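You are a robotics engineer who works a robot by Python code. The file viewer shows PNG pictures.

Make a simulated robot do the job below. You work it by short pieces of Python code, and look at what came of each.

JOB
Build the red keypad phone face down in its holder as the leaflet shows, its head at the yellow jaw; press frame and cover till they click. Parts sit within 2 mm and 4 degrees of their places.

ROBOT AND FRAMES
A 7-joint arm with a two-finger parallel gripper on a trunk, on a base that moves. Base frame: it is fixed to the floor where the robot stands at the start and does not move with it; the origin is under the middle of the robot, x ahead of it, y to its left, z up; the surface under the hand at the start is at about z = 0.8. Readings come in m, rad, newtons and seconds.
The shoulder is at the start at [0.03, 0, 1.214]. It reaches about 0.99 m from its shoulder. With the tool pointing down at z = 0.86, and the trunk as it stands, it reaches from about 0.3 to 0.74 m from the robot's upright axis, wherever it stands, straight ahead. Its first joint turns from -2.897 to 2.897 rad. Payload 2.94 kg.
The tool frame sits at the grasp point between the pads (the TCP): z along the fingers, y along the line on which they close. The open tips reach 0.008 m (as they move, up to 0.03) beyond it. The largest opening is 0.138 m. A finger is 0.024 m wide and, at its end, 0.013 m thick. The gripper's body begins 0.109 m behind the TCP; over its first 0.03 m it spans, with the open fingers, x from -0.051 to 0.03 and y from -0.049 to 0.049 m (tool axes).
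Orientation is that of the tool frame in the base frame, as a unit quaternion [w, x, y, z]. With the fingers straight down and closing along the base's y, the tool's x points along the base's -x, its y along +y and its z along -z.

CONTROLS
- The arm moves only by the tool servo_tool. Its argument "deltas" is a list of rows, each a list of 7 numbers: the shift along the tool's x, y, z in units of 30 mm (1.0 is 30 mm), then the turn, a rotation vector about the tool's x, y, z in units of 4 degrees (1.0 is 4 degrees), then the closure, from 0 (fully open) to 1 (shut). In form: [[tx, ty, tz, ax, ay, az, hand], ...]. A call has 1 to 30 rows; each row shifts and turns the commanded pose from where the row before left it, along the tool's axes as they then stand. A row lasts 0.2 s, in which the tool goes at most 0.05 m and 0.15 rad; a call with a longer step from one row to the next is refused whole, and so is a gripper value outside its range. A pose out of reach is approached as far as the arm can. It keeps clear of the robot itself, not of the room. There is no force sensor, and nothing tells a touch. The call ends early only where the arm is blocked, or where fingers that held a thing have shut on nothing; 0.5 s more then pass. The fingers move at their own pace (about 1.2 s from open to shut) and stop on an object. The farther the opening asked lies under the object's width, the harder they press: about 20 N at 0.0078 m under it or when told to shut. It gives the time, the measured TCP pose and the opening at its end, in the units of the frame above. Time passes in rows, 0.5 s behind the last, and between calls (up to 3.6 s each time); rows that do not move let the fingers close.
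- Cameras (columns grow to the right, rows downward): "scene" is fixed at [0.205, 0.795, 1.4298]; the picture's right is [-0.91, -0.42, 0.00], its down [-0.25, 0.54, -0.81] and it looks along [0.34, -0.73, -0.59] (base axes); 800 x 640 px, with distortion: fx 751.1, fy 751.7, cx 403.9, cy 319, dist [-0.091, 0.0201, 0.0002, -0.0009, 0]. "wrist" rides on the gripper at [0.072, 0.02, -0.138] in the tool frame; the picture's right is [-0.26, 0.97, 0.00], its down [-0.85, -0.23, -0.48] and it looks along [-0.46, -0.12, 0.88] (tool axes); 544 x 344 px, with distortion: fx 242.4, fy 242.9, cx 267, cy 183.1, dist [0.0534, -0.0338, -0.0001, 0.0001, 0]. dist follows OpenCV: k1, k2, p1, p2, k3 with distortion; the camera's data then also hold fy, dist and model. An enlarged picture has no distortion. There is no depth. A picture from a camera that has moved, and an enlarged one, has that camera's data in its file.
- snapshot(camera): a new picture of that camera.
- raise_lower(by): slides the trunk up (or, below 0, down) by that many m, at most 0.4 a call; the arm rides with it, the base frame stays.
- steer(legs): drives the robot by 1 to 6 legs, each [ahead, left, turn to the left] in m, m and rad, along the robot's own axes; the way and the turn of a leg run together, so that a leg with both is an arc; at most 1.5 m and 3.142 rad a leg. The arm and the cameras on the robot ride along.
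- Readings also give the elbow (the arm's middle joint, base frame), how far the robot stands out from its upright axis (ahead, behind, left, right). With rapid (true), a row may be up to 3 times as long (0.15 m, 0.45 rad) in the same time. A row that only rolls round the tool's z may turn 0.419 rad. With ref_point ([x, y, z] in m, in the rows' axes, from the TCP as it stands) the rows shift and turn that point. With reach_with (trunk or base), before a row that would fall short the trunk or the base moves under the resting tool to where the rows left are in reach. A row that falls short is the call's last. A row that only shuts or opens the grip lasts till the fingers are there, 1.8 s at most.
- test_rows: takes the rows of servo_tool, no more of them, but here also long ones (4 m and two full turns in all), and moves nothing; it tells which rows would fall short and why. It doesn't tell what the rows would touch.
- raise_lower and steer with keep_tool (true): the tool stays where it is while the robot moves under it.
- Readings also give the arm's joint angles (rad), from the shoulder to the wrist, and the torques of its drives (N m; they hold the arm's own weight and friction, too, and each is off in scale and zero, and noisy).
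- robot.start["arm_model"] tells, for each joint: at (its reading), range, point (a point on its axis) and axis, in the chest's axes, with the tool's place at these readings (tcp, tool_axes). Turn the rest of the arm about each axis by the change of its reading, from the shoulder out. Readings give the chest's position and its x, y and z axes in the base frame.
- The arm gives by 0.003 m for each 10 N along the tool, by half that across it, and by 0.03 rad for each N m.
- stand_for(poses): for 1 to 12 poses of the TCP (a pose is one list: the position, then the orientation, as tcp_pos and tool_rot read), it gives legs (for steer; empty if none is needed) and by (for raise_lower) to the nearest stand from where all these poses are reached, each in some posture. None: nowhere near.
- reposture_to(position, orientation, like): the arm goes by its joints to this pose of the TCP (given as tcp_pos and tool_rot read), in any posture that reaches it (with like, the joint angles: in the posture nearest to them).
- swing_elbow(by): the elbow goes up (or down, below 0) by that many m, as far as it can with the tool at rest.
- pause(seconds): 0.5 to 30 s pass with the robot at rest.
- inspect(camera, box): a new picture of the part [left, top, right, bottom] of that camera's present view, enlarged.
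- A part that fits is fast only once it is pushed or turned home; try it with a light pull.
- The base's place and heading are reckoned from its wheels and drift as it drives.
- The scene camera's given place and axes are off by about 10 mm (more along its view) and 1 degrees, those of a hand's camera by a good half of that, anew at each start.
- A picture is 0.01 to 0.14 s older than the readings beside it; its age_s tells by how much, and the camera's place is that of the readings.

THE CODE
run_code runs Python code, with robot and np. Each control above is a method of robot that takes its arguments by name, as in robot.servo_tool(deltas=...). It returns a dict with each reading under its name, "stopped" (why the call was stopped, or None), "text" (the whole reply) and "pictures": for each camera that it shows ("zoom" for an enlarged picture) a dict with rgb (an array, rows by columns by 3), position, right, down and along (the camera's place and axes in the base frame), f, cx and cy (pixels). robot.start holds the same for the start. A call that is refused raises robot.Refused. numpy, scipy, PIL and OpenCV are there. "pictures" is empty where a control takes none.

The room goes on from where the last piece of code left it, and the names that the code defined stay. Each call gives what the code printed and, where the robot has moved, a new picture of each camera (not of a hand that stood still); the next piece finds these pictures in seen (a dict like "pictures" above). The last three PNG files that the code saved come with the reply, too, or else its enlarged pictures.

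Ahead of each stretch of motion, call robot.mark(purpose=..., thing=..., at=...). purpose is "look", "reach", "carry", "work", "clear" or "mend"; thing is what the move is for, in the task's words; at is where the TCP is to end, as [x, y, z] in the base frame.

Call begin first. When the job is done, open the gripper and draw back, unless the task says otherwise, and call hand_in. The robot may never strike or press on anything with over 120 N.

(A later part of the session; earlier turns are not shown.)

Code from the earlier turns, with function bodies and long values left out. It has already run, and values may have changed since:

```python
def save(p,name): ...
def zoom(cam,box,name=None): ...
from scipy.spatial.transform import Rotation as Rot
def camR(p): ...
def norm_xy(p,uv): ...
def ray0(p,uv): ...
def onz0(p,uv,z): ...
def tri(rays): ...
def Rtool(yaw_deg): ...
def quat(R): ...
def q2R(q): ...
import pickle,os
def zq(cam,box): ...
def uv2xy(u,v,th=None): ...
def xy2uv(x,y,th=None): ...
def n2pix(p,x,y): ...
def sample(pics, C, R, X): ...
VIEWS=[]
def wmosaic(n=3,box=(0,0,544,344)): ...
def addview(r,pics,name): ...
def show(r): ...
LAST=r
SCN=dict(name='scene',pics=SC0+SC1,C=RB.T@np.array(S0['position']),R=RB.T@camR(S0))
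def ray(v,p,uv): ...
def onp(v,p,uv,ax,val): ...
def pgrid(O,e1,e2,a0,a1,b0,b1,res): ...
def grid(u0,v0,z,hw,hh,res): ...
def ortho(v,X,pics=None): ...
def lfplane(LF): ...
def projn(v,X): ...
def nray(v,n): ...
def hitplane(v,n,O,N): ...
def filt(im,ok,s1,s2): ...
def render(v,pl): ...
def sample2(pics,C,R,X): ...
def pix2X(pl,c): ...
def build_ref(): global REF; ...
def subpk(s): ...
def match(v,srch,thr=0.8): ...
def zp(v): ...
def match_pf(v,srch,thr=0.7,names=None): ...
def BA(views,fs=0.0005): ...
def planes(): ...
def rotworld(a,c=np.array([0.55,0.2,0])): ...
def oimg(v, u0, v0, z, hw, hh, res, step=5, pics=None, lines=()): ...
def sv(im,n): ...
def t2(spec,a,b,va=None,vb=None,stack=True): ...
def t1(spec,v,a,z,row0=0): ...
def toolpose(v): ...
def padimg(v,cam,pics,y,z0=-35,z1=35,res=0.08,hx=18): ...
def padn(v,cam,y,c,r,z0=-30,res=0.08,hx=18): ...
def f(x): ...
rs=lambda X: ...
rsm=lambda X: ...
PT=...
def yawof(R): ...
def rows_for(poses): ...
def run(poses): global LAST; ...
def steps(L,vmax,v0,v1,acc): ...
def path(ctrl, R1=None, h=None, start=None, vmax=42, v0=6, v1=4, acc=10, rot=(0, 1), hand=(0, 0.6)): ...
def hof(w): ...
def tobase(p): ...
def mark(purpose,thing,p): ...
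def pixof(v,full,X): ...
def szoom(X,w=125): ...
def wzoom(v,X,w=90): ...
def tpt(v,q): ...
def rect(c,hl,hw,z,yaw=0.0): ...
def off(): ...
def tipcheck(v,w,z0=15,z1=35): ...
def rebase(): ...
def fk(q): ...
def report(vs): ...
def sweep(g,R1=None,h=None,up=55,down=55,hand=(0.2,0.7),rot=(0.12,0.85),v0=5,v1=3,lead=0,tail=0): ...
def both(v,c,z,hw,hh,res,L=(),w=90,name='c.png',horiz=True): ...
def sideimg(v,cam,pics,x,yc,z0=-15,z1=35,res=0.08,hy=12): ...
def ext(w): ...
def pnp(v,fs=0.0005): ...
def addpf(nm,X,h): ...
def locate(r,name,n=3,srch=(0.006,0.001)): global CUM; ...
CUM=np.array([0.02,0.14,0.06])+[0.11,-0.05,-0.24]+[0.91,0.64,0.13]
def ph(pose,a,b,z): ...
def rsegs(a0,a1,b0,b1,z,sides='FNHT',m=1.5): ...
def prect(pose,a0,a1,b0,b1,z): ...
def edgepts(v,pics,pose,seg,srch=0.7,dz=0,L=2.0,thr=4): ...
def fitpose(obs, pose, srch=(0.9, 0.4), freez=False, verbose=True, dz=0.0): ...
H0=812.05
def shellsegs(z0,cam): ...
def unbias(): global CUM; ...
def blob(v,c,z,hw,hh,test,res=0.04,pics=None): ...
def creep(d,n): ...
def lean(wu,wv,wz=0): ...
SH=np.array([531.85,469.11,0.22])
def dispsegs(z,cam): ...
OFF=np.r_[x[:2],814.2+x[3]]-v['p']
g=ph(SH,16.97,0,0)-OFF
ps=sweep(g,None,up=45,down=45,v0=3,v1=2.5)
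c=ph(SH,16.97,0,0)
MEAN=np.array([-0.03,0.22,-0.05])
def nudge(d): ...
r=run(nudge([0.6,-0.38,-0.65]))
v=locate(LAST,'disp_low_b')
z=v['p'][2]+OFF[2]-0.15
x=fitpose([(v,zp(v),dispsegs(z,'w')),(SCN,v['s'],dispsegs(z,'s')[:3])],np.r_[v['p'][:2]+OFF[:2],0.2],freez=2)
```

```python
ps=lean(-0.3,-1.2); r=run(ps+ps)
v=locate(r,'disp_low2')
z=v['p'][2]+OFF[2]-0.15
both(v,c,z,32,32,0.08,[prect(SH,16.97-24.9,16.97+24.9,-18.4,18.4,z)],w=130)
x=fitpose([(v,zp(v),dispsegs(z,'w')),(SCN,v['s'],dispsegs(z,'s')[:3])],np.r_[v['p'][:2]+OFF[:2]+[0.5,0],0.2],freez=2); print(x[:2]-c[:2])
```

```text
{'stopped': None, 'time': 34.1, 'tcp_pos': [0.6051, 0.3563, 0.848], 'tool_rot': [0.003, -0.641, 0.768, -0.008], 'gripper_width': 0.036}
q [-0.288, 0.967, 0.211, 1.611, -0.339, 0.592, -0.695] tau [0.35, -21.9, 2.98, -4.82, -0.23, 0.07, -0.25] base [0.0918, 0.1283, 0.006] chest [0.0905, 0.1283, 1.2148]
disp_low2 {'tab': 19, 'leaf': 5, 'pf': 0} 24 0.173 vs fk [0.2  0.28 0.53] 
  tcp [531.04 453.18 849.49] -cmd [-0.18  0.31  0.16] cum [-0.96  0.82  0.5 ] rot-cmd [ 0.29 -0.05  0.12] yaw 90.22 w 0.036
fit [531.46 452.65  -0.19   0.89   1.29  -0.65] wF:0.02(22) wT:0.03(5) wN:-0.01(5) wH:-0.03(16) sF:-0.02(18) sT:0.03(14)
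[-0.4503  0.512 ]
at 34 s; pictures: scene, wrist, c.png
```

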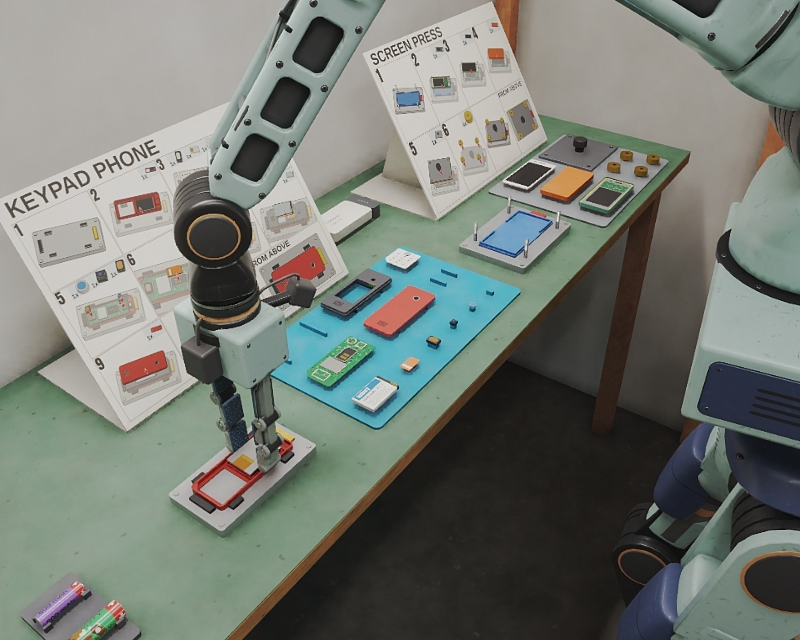

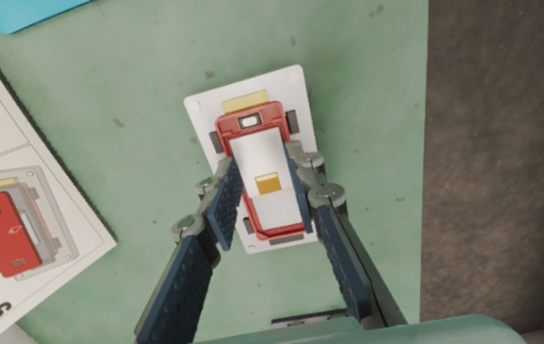

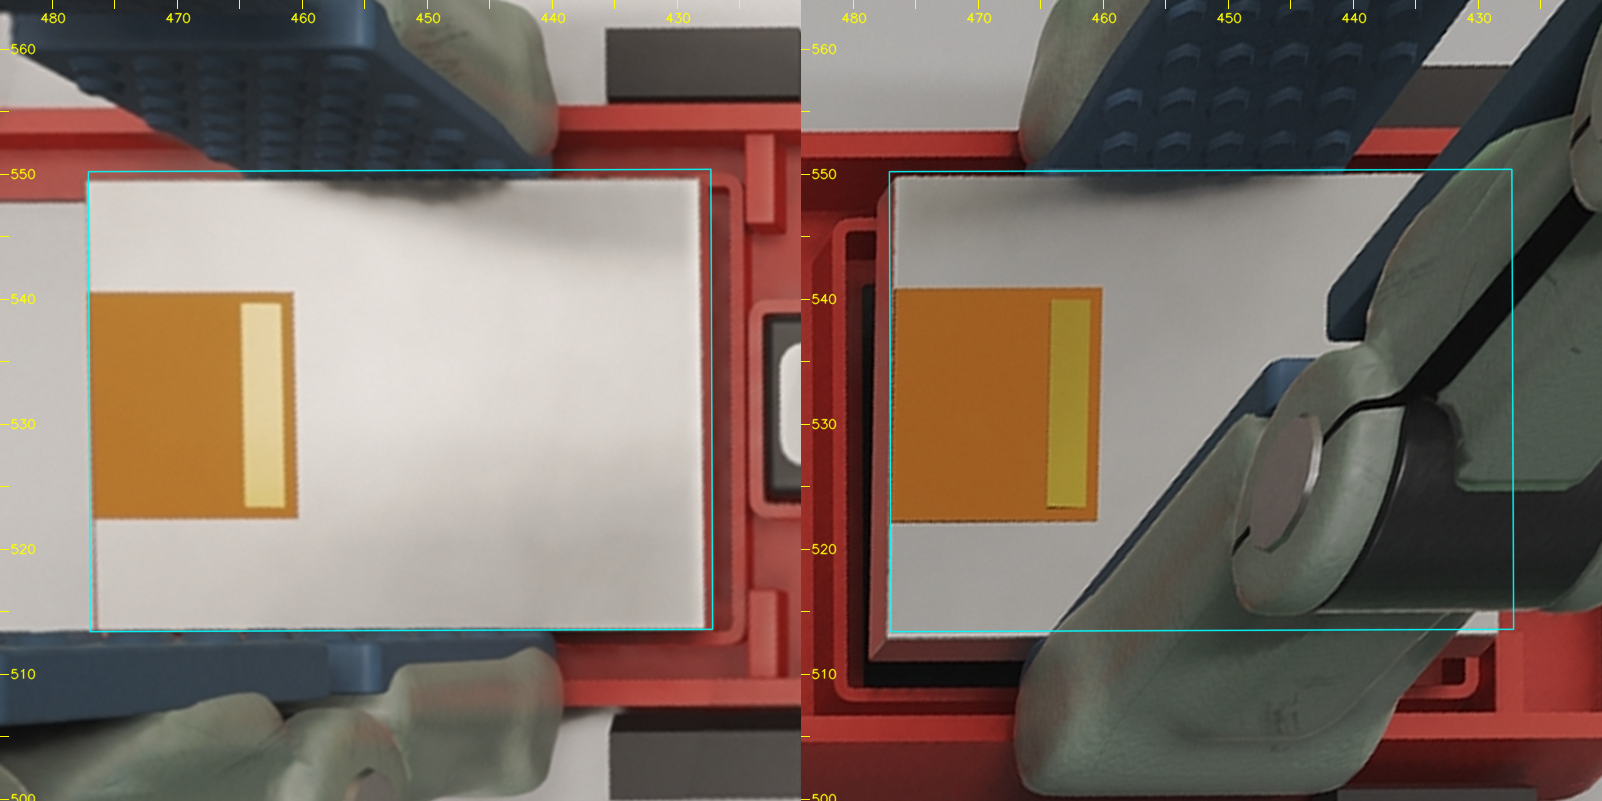

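```python
ps=creep([0.0,0.0,1.1],1); r=run(ps+ps)
v=locate(r,'disp_low3')
def held(v,off):
    p,R=toolpose(v); return p*1e3+R@off
w=VN_=[w for w in VIEWS if w['name']=='disp_low_b'][0]; p,R=toolpose(w); OT=R.T@(np.array([531.23,452.31,w['p'][2]+OFF[2]-0.18])-p*1e3)
P=held(v,OT); z=P[2]; print('held',P[:2]-c[:2])
both(v,c,z,32,32,0.08,[prect(SH,16.97-24.9,16.97+24.9,-18.4,18.4,z)],w=130)
fitpose([(v,zp(v),shellsegs(H0,'w')[:2]+rsegs(-54.98,54.98,-22.35,22.35,H0+7,'H',4)),(SCN,[szoom(PT['holder'],130)],shellsegs(H0,'s')[:2])],SH)
```

```text
{'stopped': None, 'time': 34.6, 'tcp_pos': [0.6053, 0.3559, 0.8479], 'tool_rot': [0.003, -0.64, 0.768, -0.009], 'gripper_width': 0.036}
q [-0.286, 0.967, 0.211, 1.611, -0.339, 0.592, -0.695] tau [0.14, -22.73, 2.94, -4.28, -0.32, 0.11, -0.24] base [0.0918, 0.1283, 0.006] chest [0.0905, 0.1283, 1.2148]
disp_low3 {'tab': 18, 'leaf': 5, 'pf': 0} 23 0.15 vs fk [-0.34  0.49 -0.04] 
  tcp [531.32 452.79 849.45] -cmd [ 0.28 -0.38 -1.14] cum [-0.68  0.43 -0.64] rot-cmd [0.33 0.04 0.07] yaw 90.17 w 0.036
held [-0.1801 -0.1169]
fit [532.1  469.16   0.25   0.     0.     0.  ] wF:-0.04(38) wT:0.01(18) wH:-0.01(18) sF:0.03(32) sH:0.10(7)
at 35 s; pictures: scene, wrist, c.png
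```

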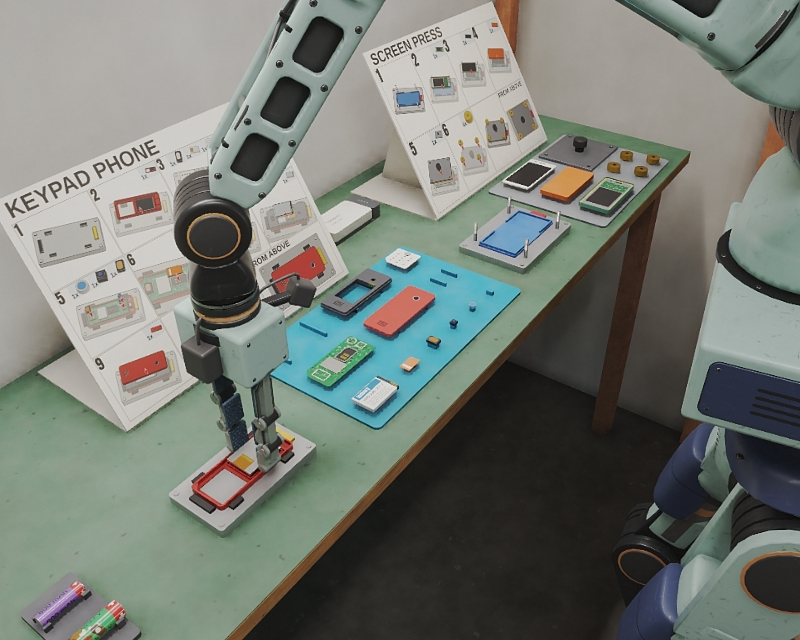

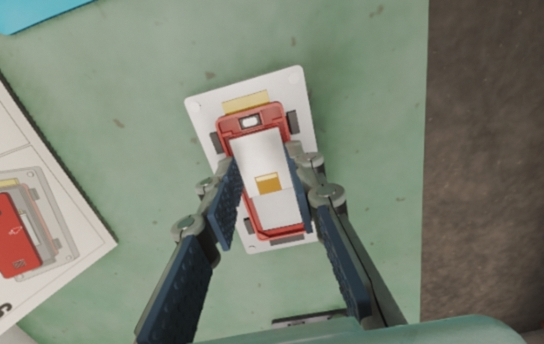

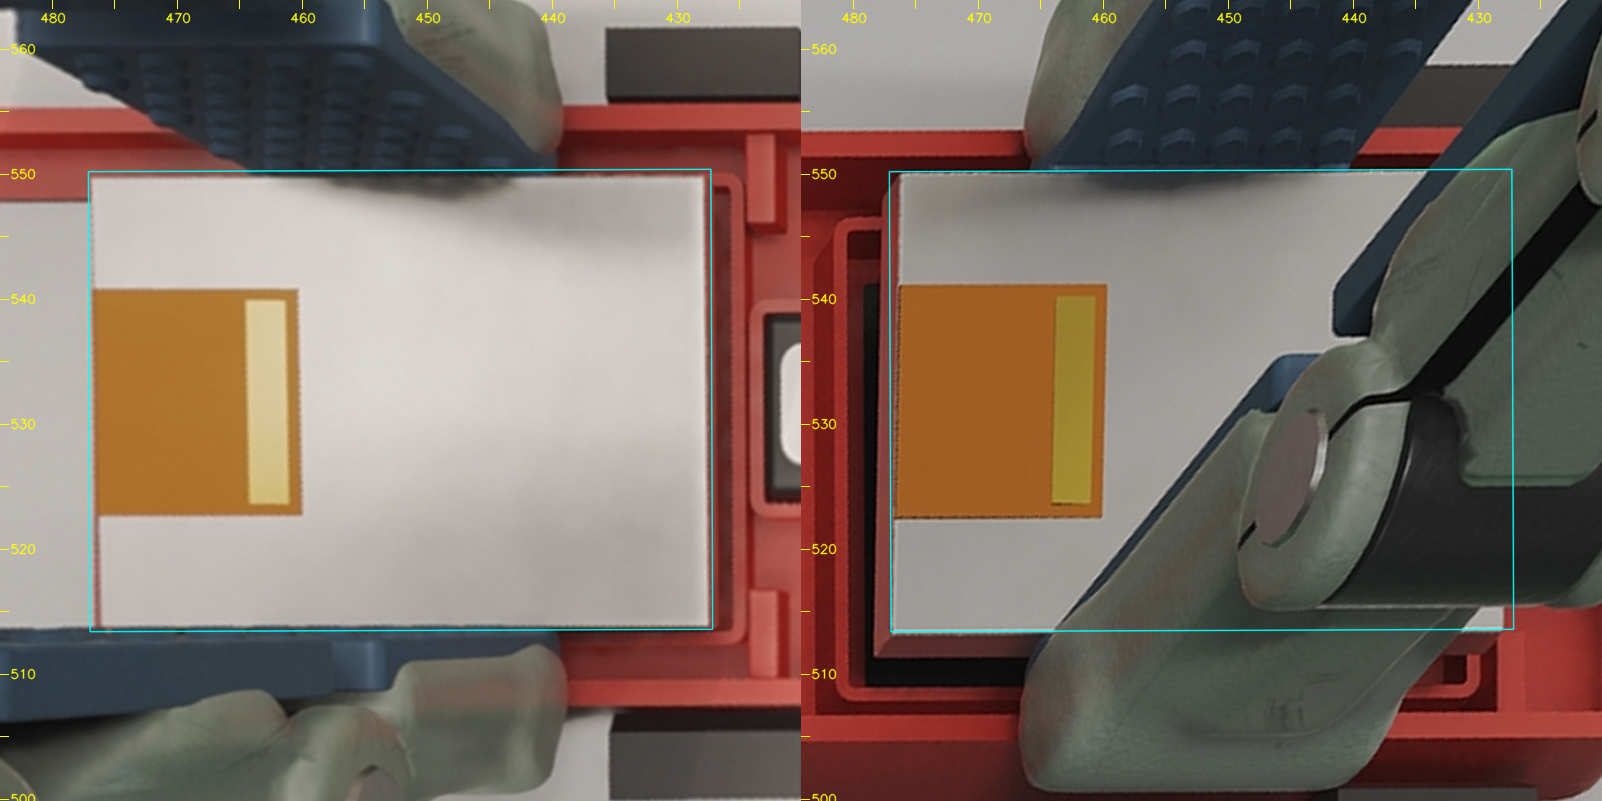

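```python
ps=creep([0.0,0.1,0.9],1); r=run(ps+ps)
v=locate(r,'disp_low4')
x=fitpose([(v,zp(v),shellsegs(H0,'w')[:2]+rsegs(-54.98,54.98,-22.35,22.35,H0+7,'H',4)),(SCN,[szoom(PT['holder'],130)],shellsegs(H0,'s')[:2])],SH)
SH=x[:3]-[0.06,0,0]; c=ph(SH,16.97,0,0)
P=held(v,OT); z=P[2]; print('held',P[:2]-c[:2])
both(v,c,z,32,32,0.08,[prect(SH,16.97-24.9,16.97+24.9,-18.4,18.4,z)],w=130)
```

```text
{'stopped': None, 'time': 35.2, 'tcp_pos': [0.6076, 0.354, 0.8499], 'tool_rot': [0.002, -0.64, 0.768, -0.008], 'gripper_width': 0.036}
q [-0.286, 0.965, 0.209, 1.613, -0.339, 0.592, -0.695] tau [-0.95, -23.76, 3.32, -4.2, -0.25, -0.09, -0.15] base [0.0918, 0.1282, 0.006] chest [0.0907, 0.1283, 1.2147]
disp_low4 {'tab': 19, 'leaf': 5, 'pf': 0} 24 0.22 vs fk [ 0.25  0.17 -0.16] 
  tcp [531.91 451.72 849.78] -cmd [ 0.59 -1.18 -0.56] cum [-0.09 -0.75 -1.2 ] rot-cmd [ 0.28 -0.01  0.08] yaw 90.17 w 0.036
fit [532.1  469.15   0.25   0.     0.     0.  ] wF:-0.03(40) wT:0.00(18) wH:-0.02(16) sF:0.03(45) sH:0.10(6)
held [ 0.2376 -1.26  ]
at 35 s; pictures: scene, wrist, c.png
```

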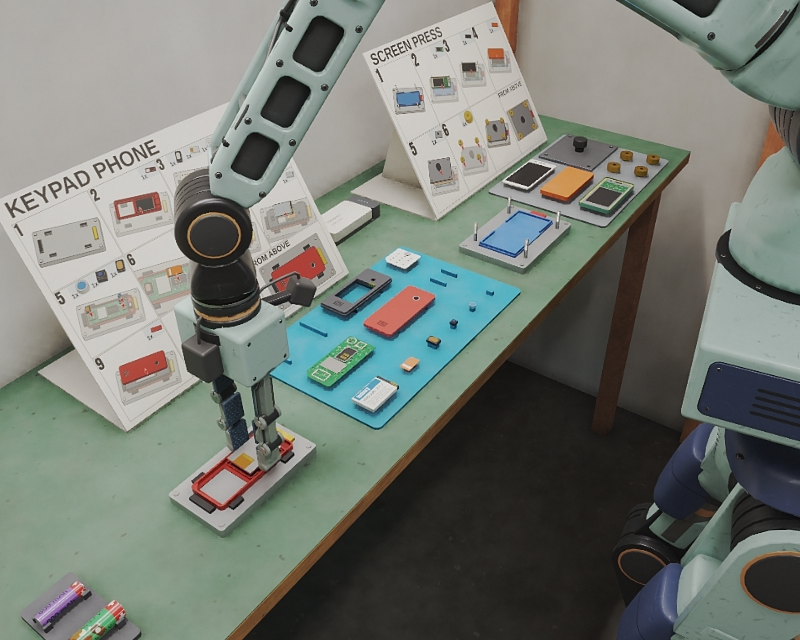

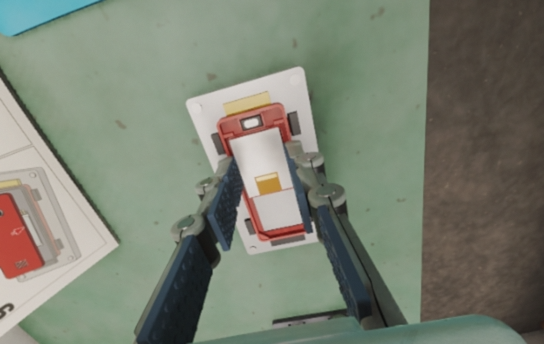

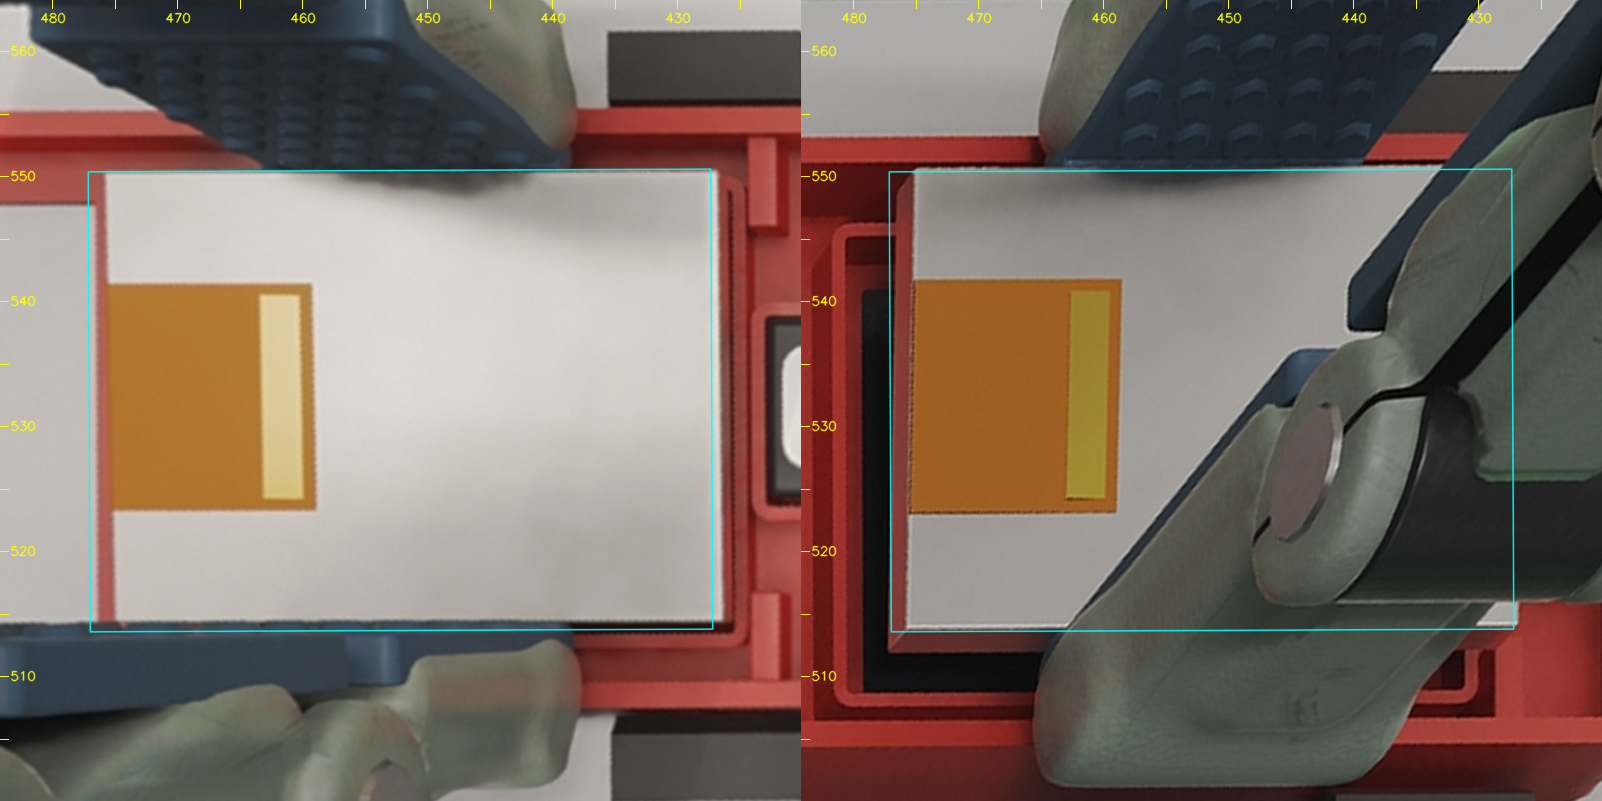

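```python
ps=creep([-0.24,0.85,0.1],1); r=run(ps+ps)
v=locate(r,'disp_low5')
P=held(v,OT); z=P[2]; print('held',P[:2]-c[:2])
both(v,c,z,32,32,0.08,[prect(SH,16.97-24.9,16.97+24.9,-18.4,18.4,z)],w=130)
```

```text
{'stopped': None, 'time': 35.7, 'tcp_pos': [0.6065, 0.3552, 0.8504], 'tool_rot': [0.003, -0.641, 0.767, -0.008], 'gripper_width': 0.036}
q [-0.288, 0.967, 0.209, 1.609, -0.34, 0.595, -0.695] tau [-1.21, -23.32, 3.6, -4.71, -0.1, 0.0, -0.15] base [0.0918, 0.1282, 0.006] chest [0.0907, 0.1283, 1.2147]
disp_low5 {'tab': 19, 'leaf': 5, 'pf': 0} 24 0.186 vs fk [ 0.02 -0.21  0.54] 
  tcp [532.14 452.41 850.14] -cmd [ 0.47 -0.16  0.26] cum [ 0.37 -0.9  -0.94] rot-cmd [ 0.24 -0.05  0.12] yaw 90.22 w 0.036
held [ 0.4842 -0.5848]
at 36 s; pictures: scene, wrist, c.png
```

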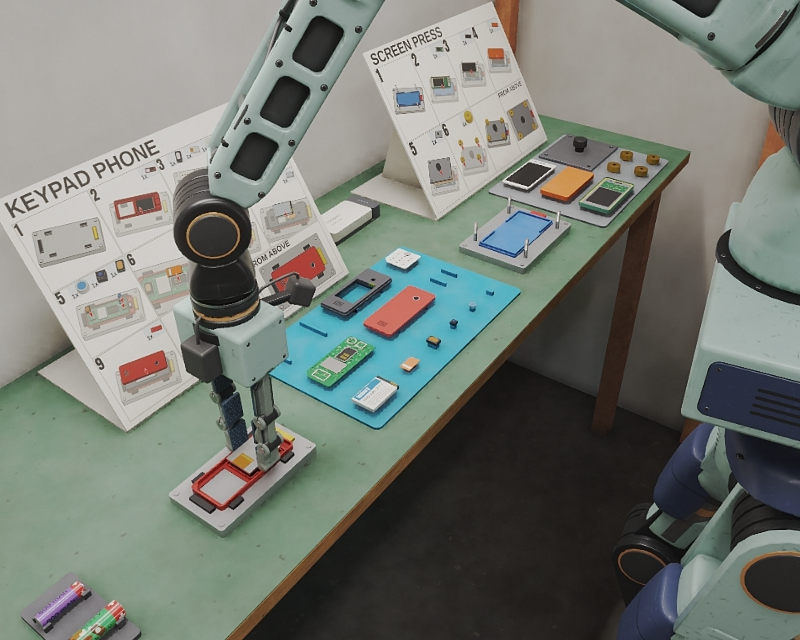

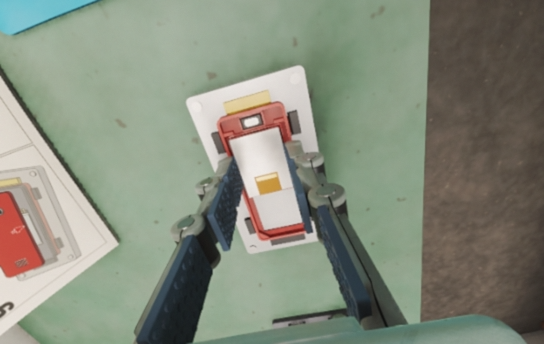

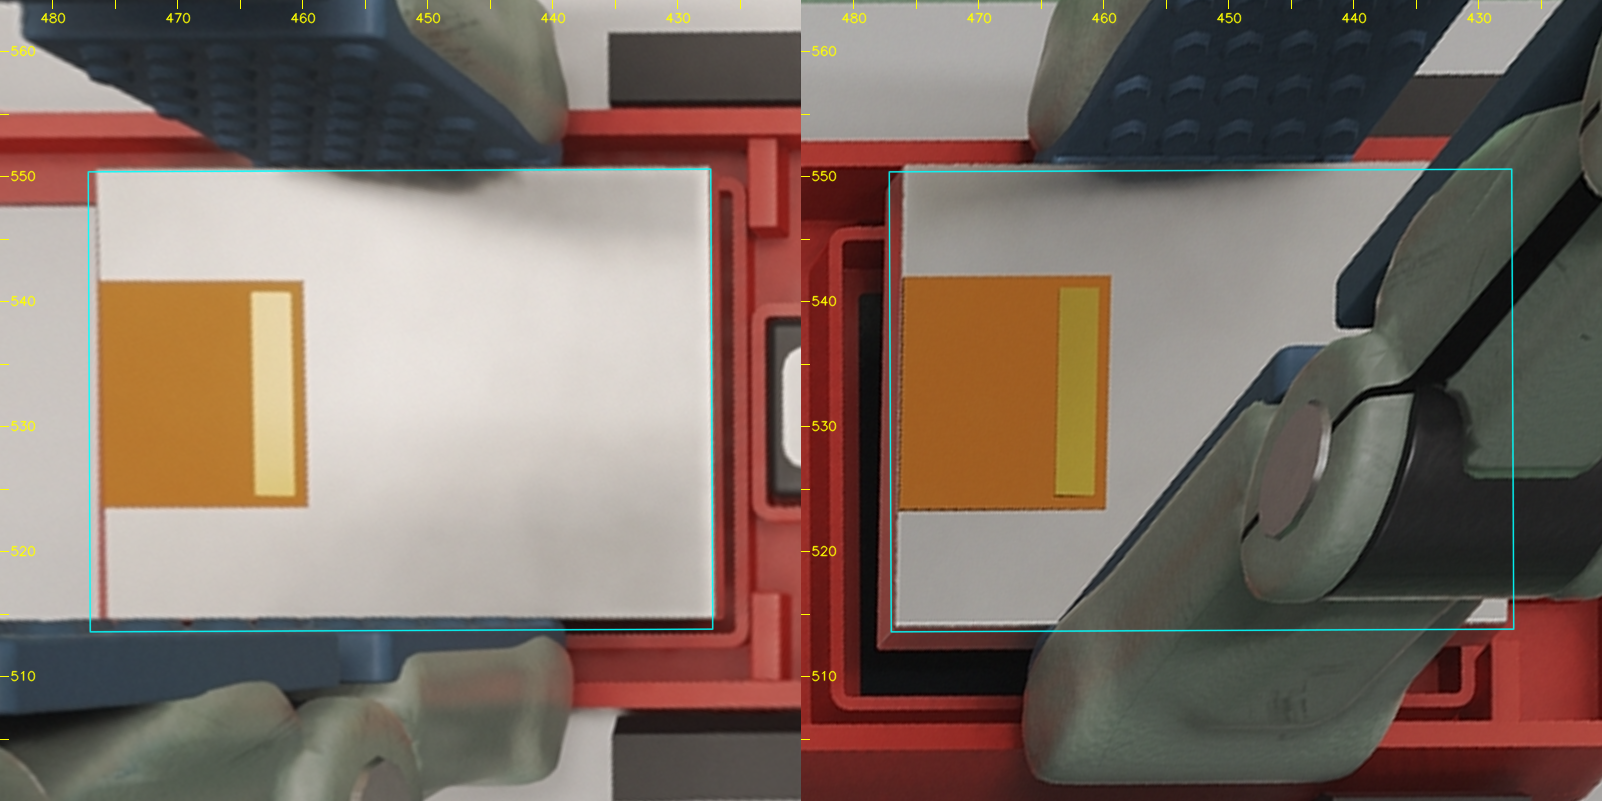

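```python
ps=creep([-0.36,0.52,0.0],1); r=run(ps+ps)
v=locate(r,'disp_low6')
P=held(v,OT); z=P[2]; print('held',P[:2]-c[:2])
both(v,c,z,32,32,0.08,[prect(SH,16.97-24.9,16.97+24.9,-18.4,18.4,z)],w=130)
```

```text
{'stopped': None, 'time': 36.3, 'tcp_pos': [0.6066, 0.3571, 0.8491], 'tool_rot': [0.003, -0.641, 0.767, -0.008], 'gripper_width': 0.036}
q [-0.291, 0.965, 0.209, 1.609, -0.339, 0.593, -0.691] tau [-0.71, -24.01, 3.71, -4.61, -0.1, -0.07, -0.16] base [0.0918, 0.1283, 0.006] chest [0.0907, 0.1283, 1.2147]
disp_low6 {'tab': 20, 'leaf': 5, 'pf': 0} 25 0.215 vs fk [-0.62 -0.68 -1.26] 
  tcp [531.47 453.89 849.94] -cmd [-0.31  0.96 -0.2 ] cum [ 0.07  0.05 -1.14] rot-cmd [ 0.26 -0.05  0.11] yaw 90.2 w 0.036
held [-0.1844  0.8999]
at 36 s; pictures: scene, wrist, c.png
```

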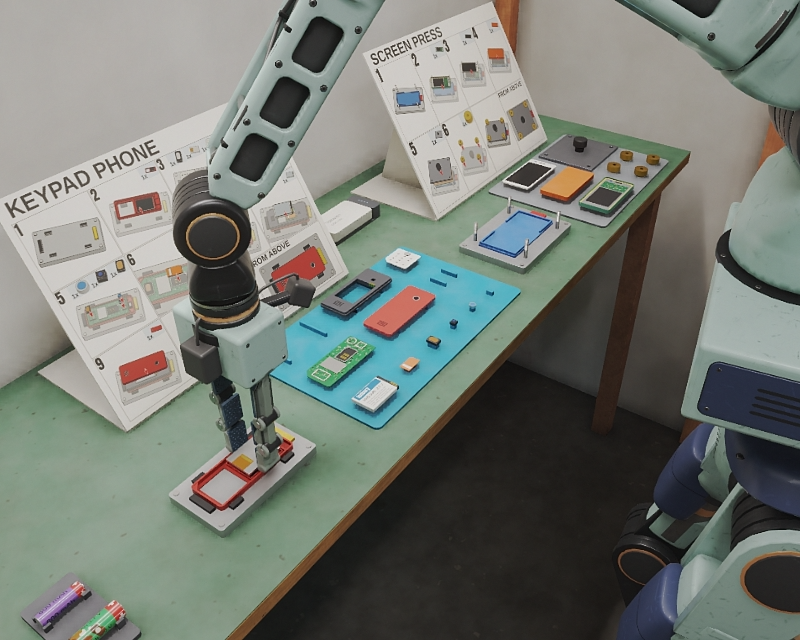

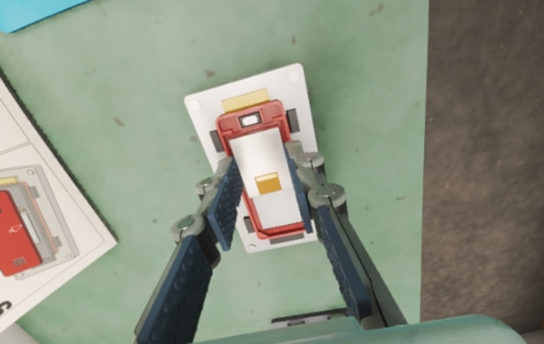

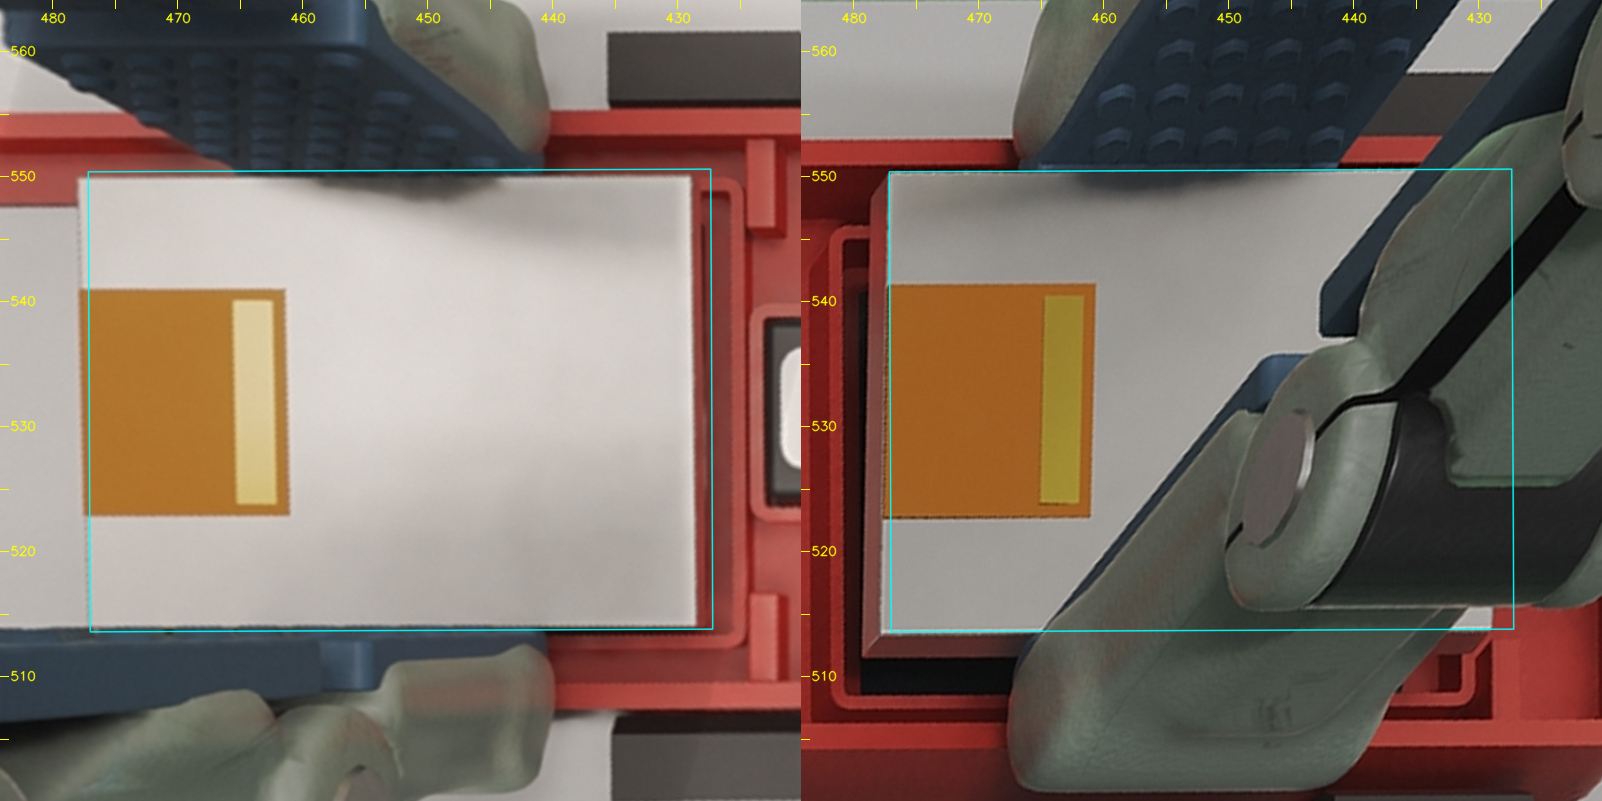

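```python
Q=Rot.from_euler('z',10.47,degrees=True).as_matrix(); Q2=Rot.from_euler('z',10.72,degrees=True).as_matrix()
prev=None
for w in VIEWS[2:]:
    p,R=toolpose(w); rr=w['r']; p=p*1e3
    rd=(Q@rr['tcp_pos'])*1e3-p-[-0.1,6.5,-0.9]; cm=(Q@w['Cb']-w['C'])*1e3-[0.3,5.3,-0.8]
    if prev is not None and w['name']!='disp_low_b':
        d=p-prev; e=p-w['cmd']['p']; cmd=d-e
        print('%-11s'%w['name'],'cmdB',(Q2.T@cmd).round(2) if np.linalg.norm(cmd)<30 else 'long','movB',(Q2.T@d).round(2) if np.linalg.norm(cmd)<30 else '','errB',(Q2.T@e).round(2),'rd',(Q2.T@rd).round(2),'cam',(Q2.T@cm).round(2),'posB',(Q2.T@p).round(2))
    prev=p
```

```text
grip_shell  cmdB [  0.29  -1.56 -20.52] movB [ -0.98   0.27 -19.92] errB [-1.26  1.83  0.6 ] rd [ 0.24  0.9  -0.17] cam [-0.6  -0.4   0.66] posB [679.49 139.33 842.37]
shell_over  cmdB long movB  errB [ 1.26  0.02 -1.29] rd [0.51 0.55 0.19] cam [-0.23  0.57 -0.05] posB [610.6  363.08 849.71]
shell_down  cmdB [-1.25  0.03 -6.41] movB [-0.63 -0.41 -5.7 ] errB [ 0.62 -0.44  0.71] rd [-0.57 -0.24  0.29] cam [0.71 0.11 0.32] posB [609.97 362.67 844.01]
shell_open  cmdB [-0.33 -0.18  0.03] movB [ 0.08 -0.1  -0.19] errB [ 0.41  0.07 -0.22] rd [-0.65 -0.13  0.17] cam [0.7  0.27 0.23] posB [610.05 362.57 843.83]
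at_ear      cmdB long movB  errB [1.33 0.59 0.15] rd [-0.44 -0.6  -0.12] cam [ 0.09 -1.14 -0.11] posB [483.54 -72.91 843.92]
at_ear2     cmdB [-1.13 -0.35 -3.1 ] movB [-1.68  0.02 -2.73] errB [-0.55  0.37  0.37] rd [ 0.04 -0.72  1.11] cam [-0.33  0.22 -0.26] posB [481.87 -72.89 841.19]
grip_ear    cmdB [ 0.49 -0.3  -0.49] movB [ 0.16 -0.74 -1.1 ] errB [-0.32 -0.43 -0.61] rd [ 0.57  0.21 -0.79] cam [-0.13 -1.27  0.31] posB [482.03 -73.63 840.09]
ear_over    cmdB long movB  errB [ 0.02 -0.76 -0.38] rd [-1.06  0.77  0.43] cam [0.2  1.01 0.49] posB [602.28 320.1  848.77]
ear_low     cmdB [ 0.    0.56 -1.32] movB [ 0.28  0.12 -1.28] errB [ 0.28 -0.44  0.04] rd [ 0.46  0.74 -0.09] cam [-0.92  0.36  0.97] posB [602.56 320.22 847.49]
ear_low2    cmdB [-0.23  0.4  -0.3 ] movB [-0.46  0.9   0.21] errB [-0.23  0.5   0.51] rd [-0.48  0.15  1.  ] cam [ 0.23 -0.97 -0.26] posB [602.11 321.12 847.7 ]
ear_low3    cmdB [0. 0. 0.] movB [-0.16  0.42 -0.06] errB [-0.16  0.42 -0.06] rd [-0.42 -0.08  0.95] cam [1.02 0.57 0.88] posB [601.95 321.54 847.65]
ear_low4    cmdB [ 0.15 -0.28 -0.35] movB [ 0.12 -0.25  0.12] errB [-0.03  0.03  0.47] rd [-0.44  0.18  0.94] cam [0.86 0.88 0.89] posB [602.06 321.29 847.76]
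ear_open    cmdB [0. 0. 0.] movB [ 0.01 -0.01  0.04] errB [ 0.01 -0.01  0.04] rd [-0.45  0.19  1.  ] cam [1.03 0.9  0.87] posB [602.07 321.28 847.8 ]
at_disp     cmdB long movB  errB [0.09 0.9  0.85] rd [-0.35 -0.68 -0.7 ] cam [ 0.02  0.84 -0.29] posB [558.78 -89.26 841.  ]
grip_disp   cmdB [ 0.01 -0.21 -0.45] movB [ 0.14 -0.16 -0.08] errB [0.13 0.04 0.37] rd [-0.38 -0.42 -0.52] cam [-0.04  1.01 -0.13] posB [558.91 -89.43 840.92]
disp_over   cmdB long movB  errB [-0.52  0.27 -0.05] rd [-0.65  0.67 -0.9 ] cam [-0.56 -0.08 -0.14] posB [606.29 346.28 849.6 ]
disp_low    cmdB [ 0.17 -0.16 -0.57] movB [-0.1  -0.13 -0.28] errB [-0.26  0.03  0.29] rd [-0.65  0.8  -0.62] cam [-0.6   0.15  0.27] posB [606.19 346.15 849.32]
disp_low2   cmdB [0. 0. 0.] movB [-0.12  0.33  0.16] errB [-0.12  0.33  0.16] rd [-0.53  0.76 -0.59] cam [0.19 0.4  0.06] posB [606.07 346.49 849.49]
disp_low3   cmdB [0.  0.  1.1] movB [ 0.21 -0.43 -0.04] errB [ 0.21 -0.43 -1.14] rd [-0.54  0.79 -0.65] cam [0.05 0.55 0.12] posB [606.27 346.06 849.45]
disp_low4   cmdB [0.02 0.1  0.9 ] movB [ 0.38 -1.17  0.34] errB [ 0.36 -1.27 -0.56] rd [1.38 0.05 1.02] cam [0.97 0.37 0.44] posB [606.65 344.89 849.78]
disp_low5   cmdB [-0.08  0.88  0.1 ] movB [0.35 0.64 0.36] errB [ 0.43 -0.24  0.26] rd [-0.07  0.61  1.16] cam [-0.95  1.06  0.36] posB [607.   345.53 850.14]
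disp_low6   cmdB [-0.26  0.58  0.  ] movB [-0.38  1.58 -0.2 ] errB [-0.13  1.   -0.2 ] rd [0.42 0.94 0.06] cam [ 0.06  0.5  -0.13] posB [606.62 347.11 849.94]
at 36 s; pictures: none, as the robot has not moved
```

```python
ps=creep([0.13,-0.44,0.0],1); r=run(ps+ps)
v=locate(r,'disp_low7')
P=held(v,OT); z=P[2]; print('held',P[:2]-c[:2])
both(v,c,z,32,32,0.08,[prect(SH,16.97-24.9,16.97+24.9,-18.4,18.4,z)],w=130)
```

```text
{'stopped': None, 'time': 36.7, 'tcp_pos': [0.6066, 0.3569, 0.8491], 'tool_rot': [0.003, -0.641, 0.767, -0.008], 'gripper_width': 0.036}
q [-0.291, 0.965, 0.209, 1.609, -0.339, 0.593, -0.693] tau [-0.28, -23.7, 3.82, -4.89, -0.08, 0.0, -0.22] base [0.0918, 0.1283, 0.006] chest [0.0907, 0.1283, 1.2147]
disp_low7 {'tab': 20, 'leaf': 5, 'pf': 0} 25 0.151 vs fk [ 0.03 -0.04 -0.05] 
  tcp [531.5  453.85 849.89] -cmd [-0.1   0.4  -0.05] cum [-0.03  0.45 -1.2 ] rot-cmd [ 0.25 -0.06  0.11] yaw 90.21 w 0.036
held [-0.1528  0.8575]
at 37 s; pictures: scene, wrist, c.png
```

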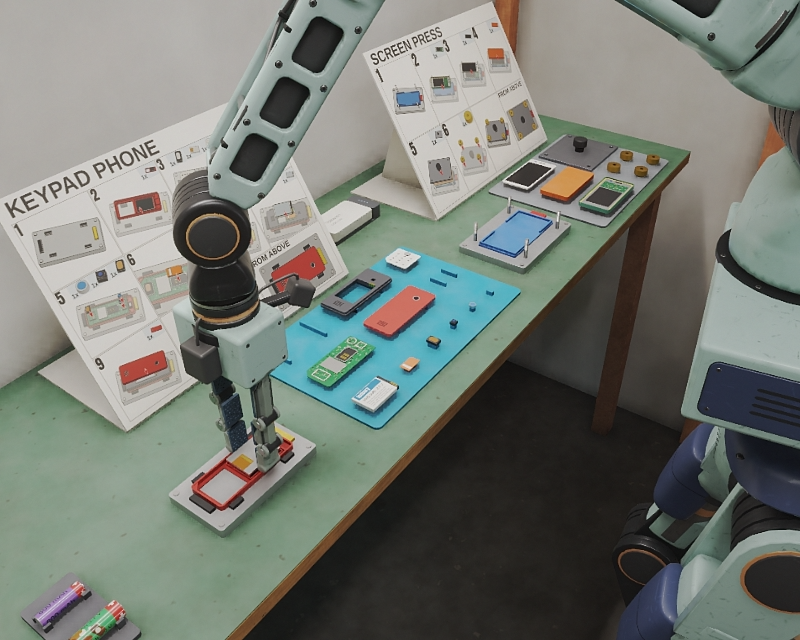

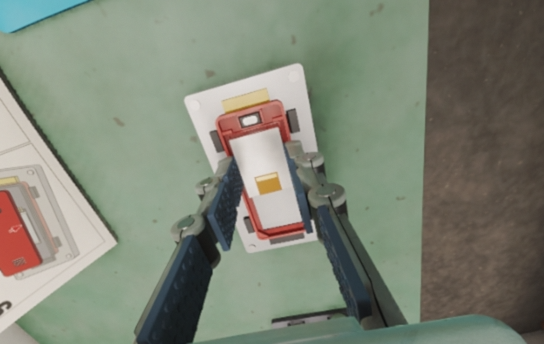

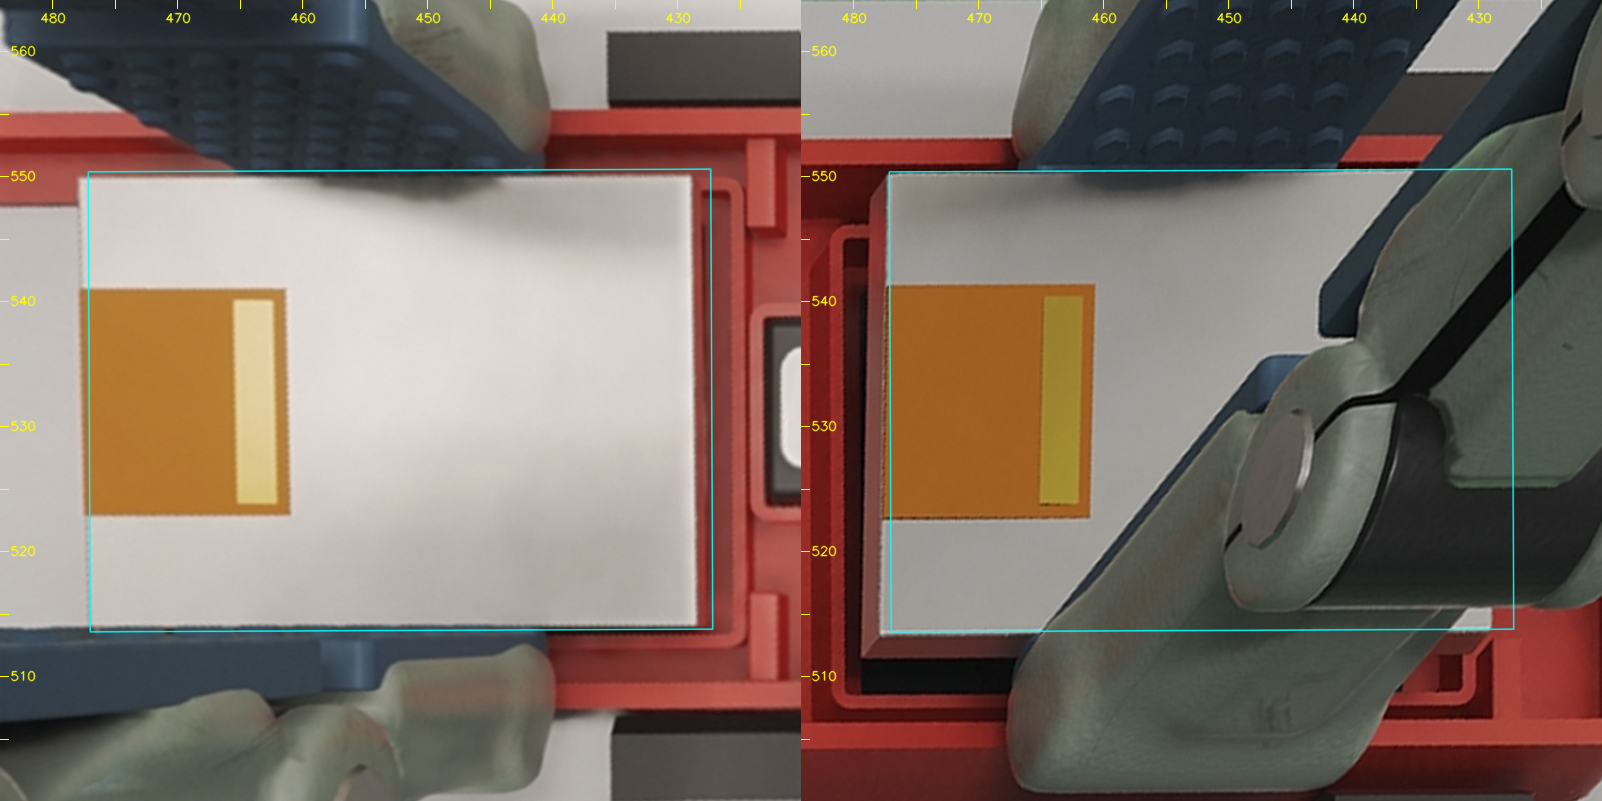

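```python
ps=creep([0.1,-0.6,0.35],1); r=run(ps+ps)
v=locate(r,'disp_low8')
P=held(v,OT); z=P[2]; print('held',P[:2]-c[:2])
both(v,c,z,32,32,0.08,[prect(SH,16.97-24.9,16.97+24.9,-18.4,18.4,z)],w=130)
```

```text
{'stopped': None, 'time': 37.2, 'tcp_pos': [0.6068, 0.3558, 0.8501], 'tool_rot': [0.003, -0.641, 0.767, -0.008], 'gripper_width': 0.036}
q [-0.29, 0.963, 0.209, 1.609, -0.339, 0.595, -0.693] tau [-0.52, -23.73, 3.9, -4.86, -0.12, -0.07, -0.16] base [0.0918, 0.1283, 0.006] chest [0.0907, 0.1282, 1.2147]
disp_low8 {'tab': 20, 'leaf': 5, 'pf': 0} 25 0.157 vs fk [-0.54  0.49  0.07] 
  tcp [531.57 453.81 851.01] -cmd [-0.02  0.56  0.78] cum [-0.06  1.02 -0.42] rot-cmd [ 0.25 -0.08  0.11] yaw 90.21 w 0.036
held [-0.0667  0.8221]
at 37 s; pictures: scene, wrist, c.png
```

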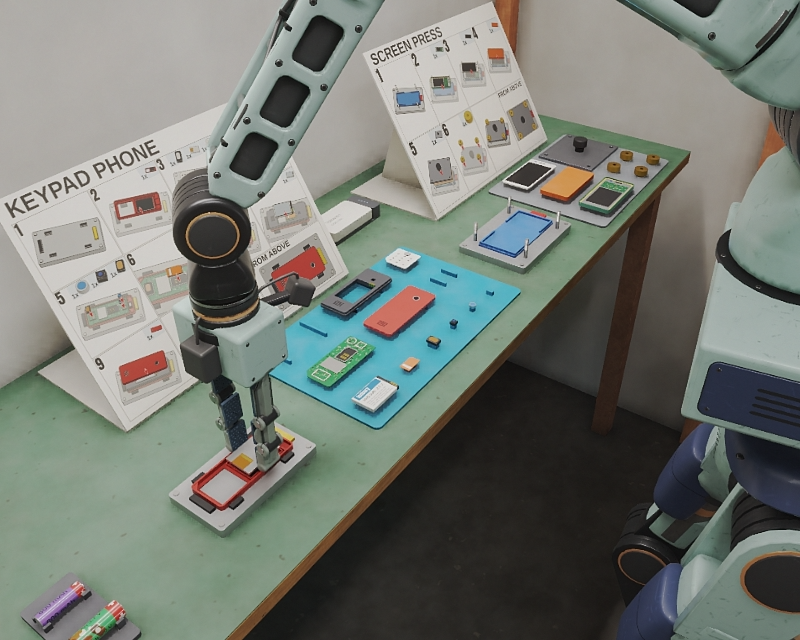

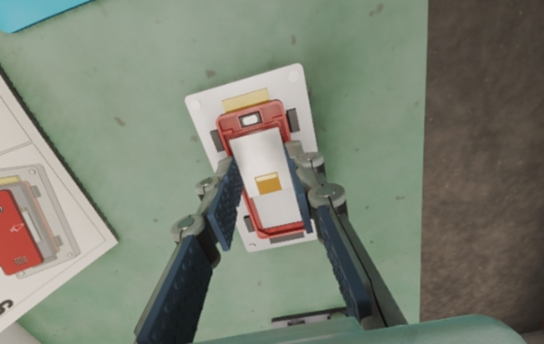

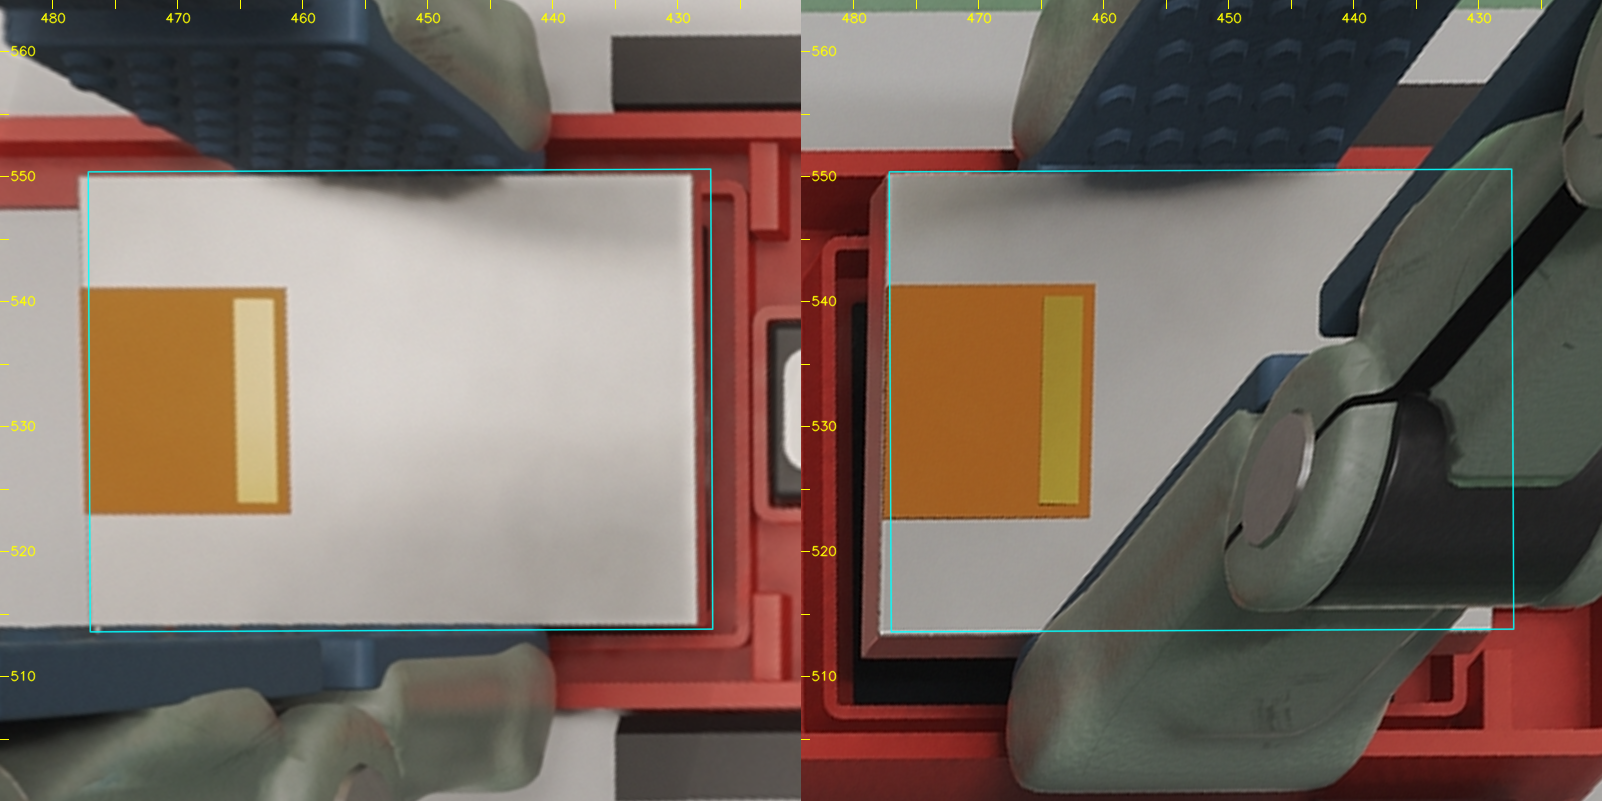

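```python
ps=lean(-1.5,0); r=run(ps+ps)
v=locate(r,'disp_low9')
P=held(v,OT); z=P[2]; print('held',P[:2]-c[:2])
both(v,c,z,32,32,0.08,[prect(SH,16.97-24.9,16.97+24.9,-18.4,18.4,z)],w=130)
```

```text
{'stopped': None, 'time': 37.8, 'tcp_pos': [0.6063, 0.3553, 0.8497], 'tool_rot': [-0.005, -0.64, 0.768, -0.019], 'gripper_width': 0.036}
q [-0.314, 0.965, 0.194, 1.6, -0.347, 0.613, -0.674] tau [-0.78, -23.59, 3.61, -4.88, -0.2, 0.08, -0.11] base [0.0918, 0.1283, 0.006] chest [0.0908, 0.1284, 1.2147]
disp_low9 {'tab': 18, 'leaf': 5, 'pf': 0} 23 0.187 vs fk [ 0.73 -1.03 -0.29] 
  tcp [531.02 453.14 850.82] -cmd [-0.56 -0.67 -0.2 ] cum [-0.61  0.35 -0.62] rot-cmd [ 0.41 -0.33  0.09] yaw 90.22 w 0.036
held [-0.5058 -0.4734]
at 38 s; pictures: scene, wrist, c.png
```

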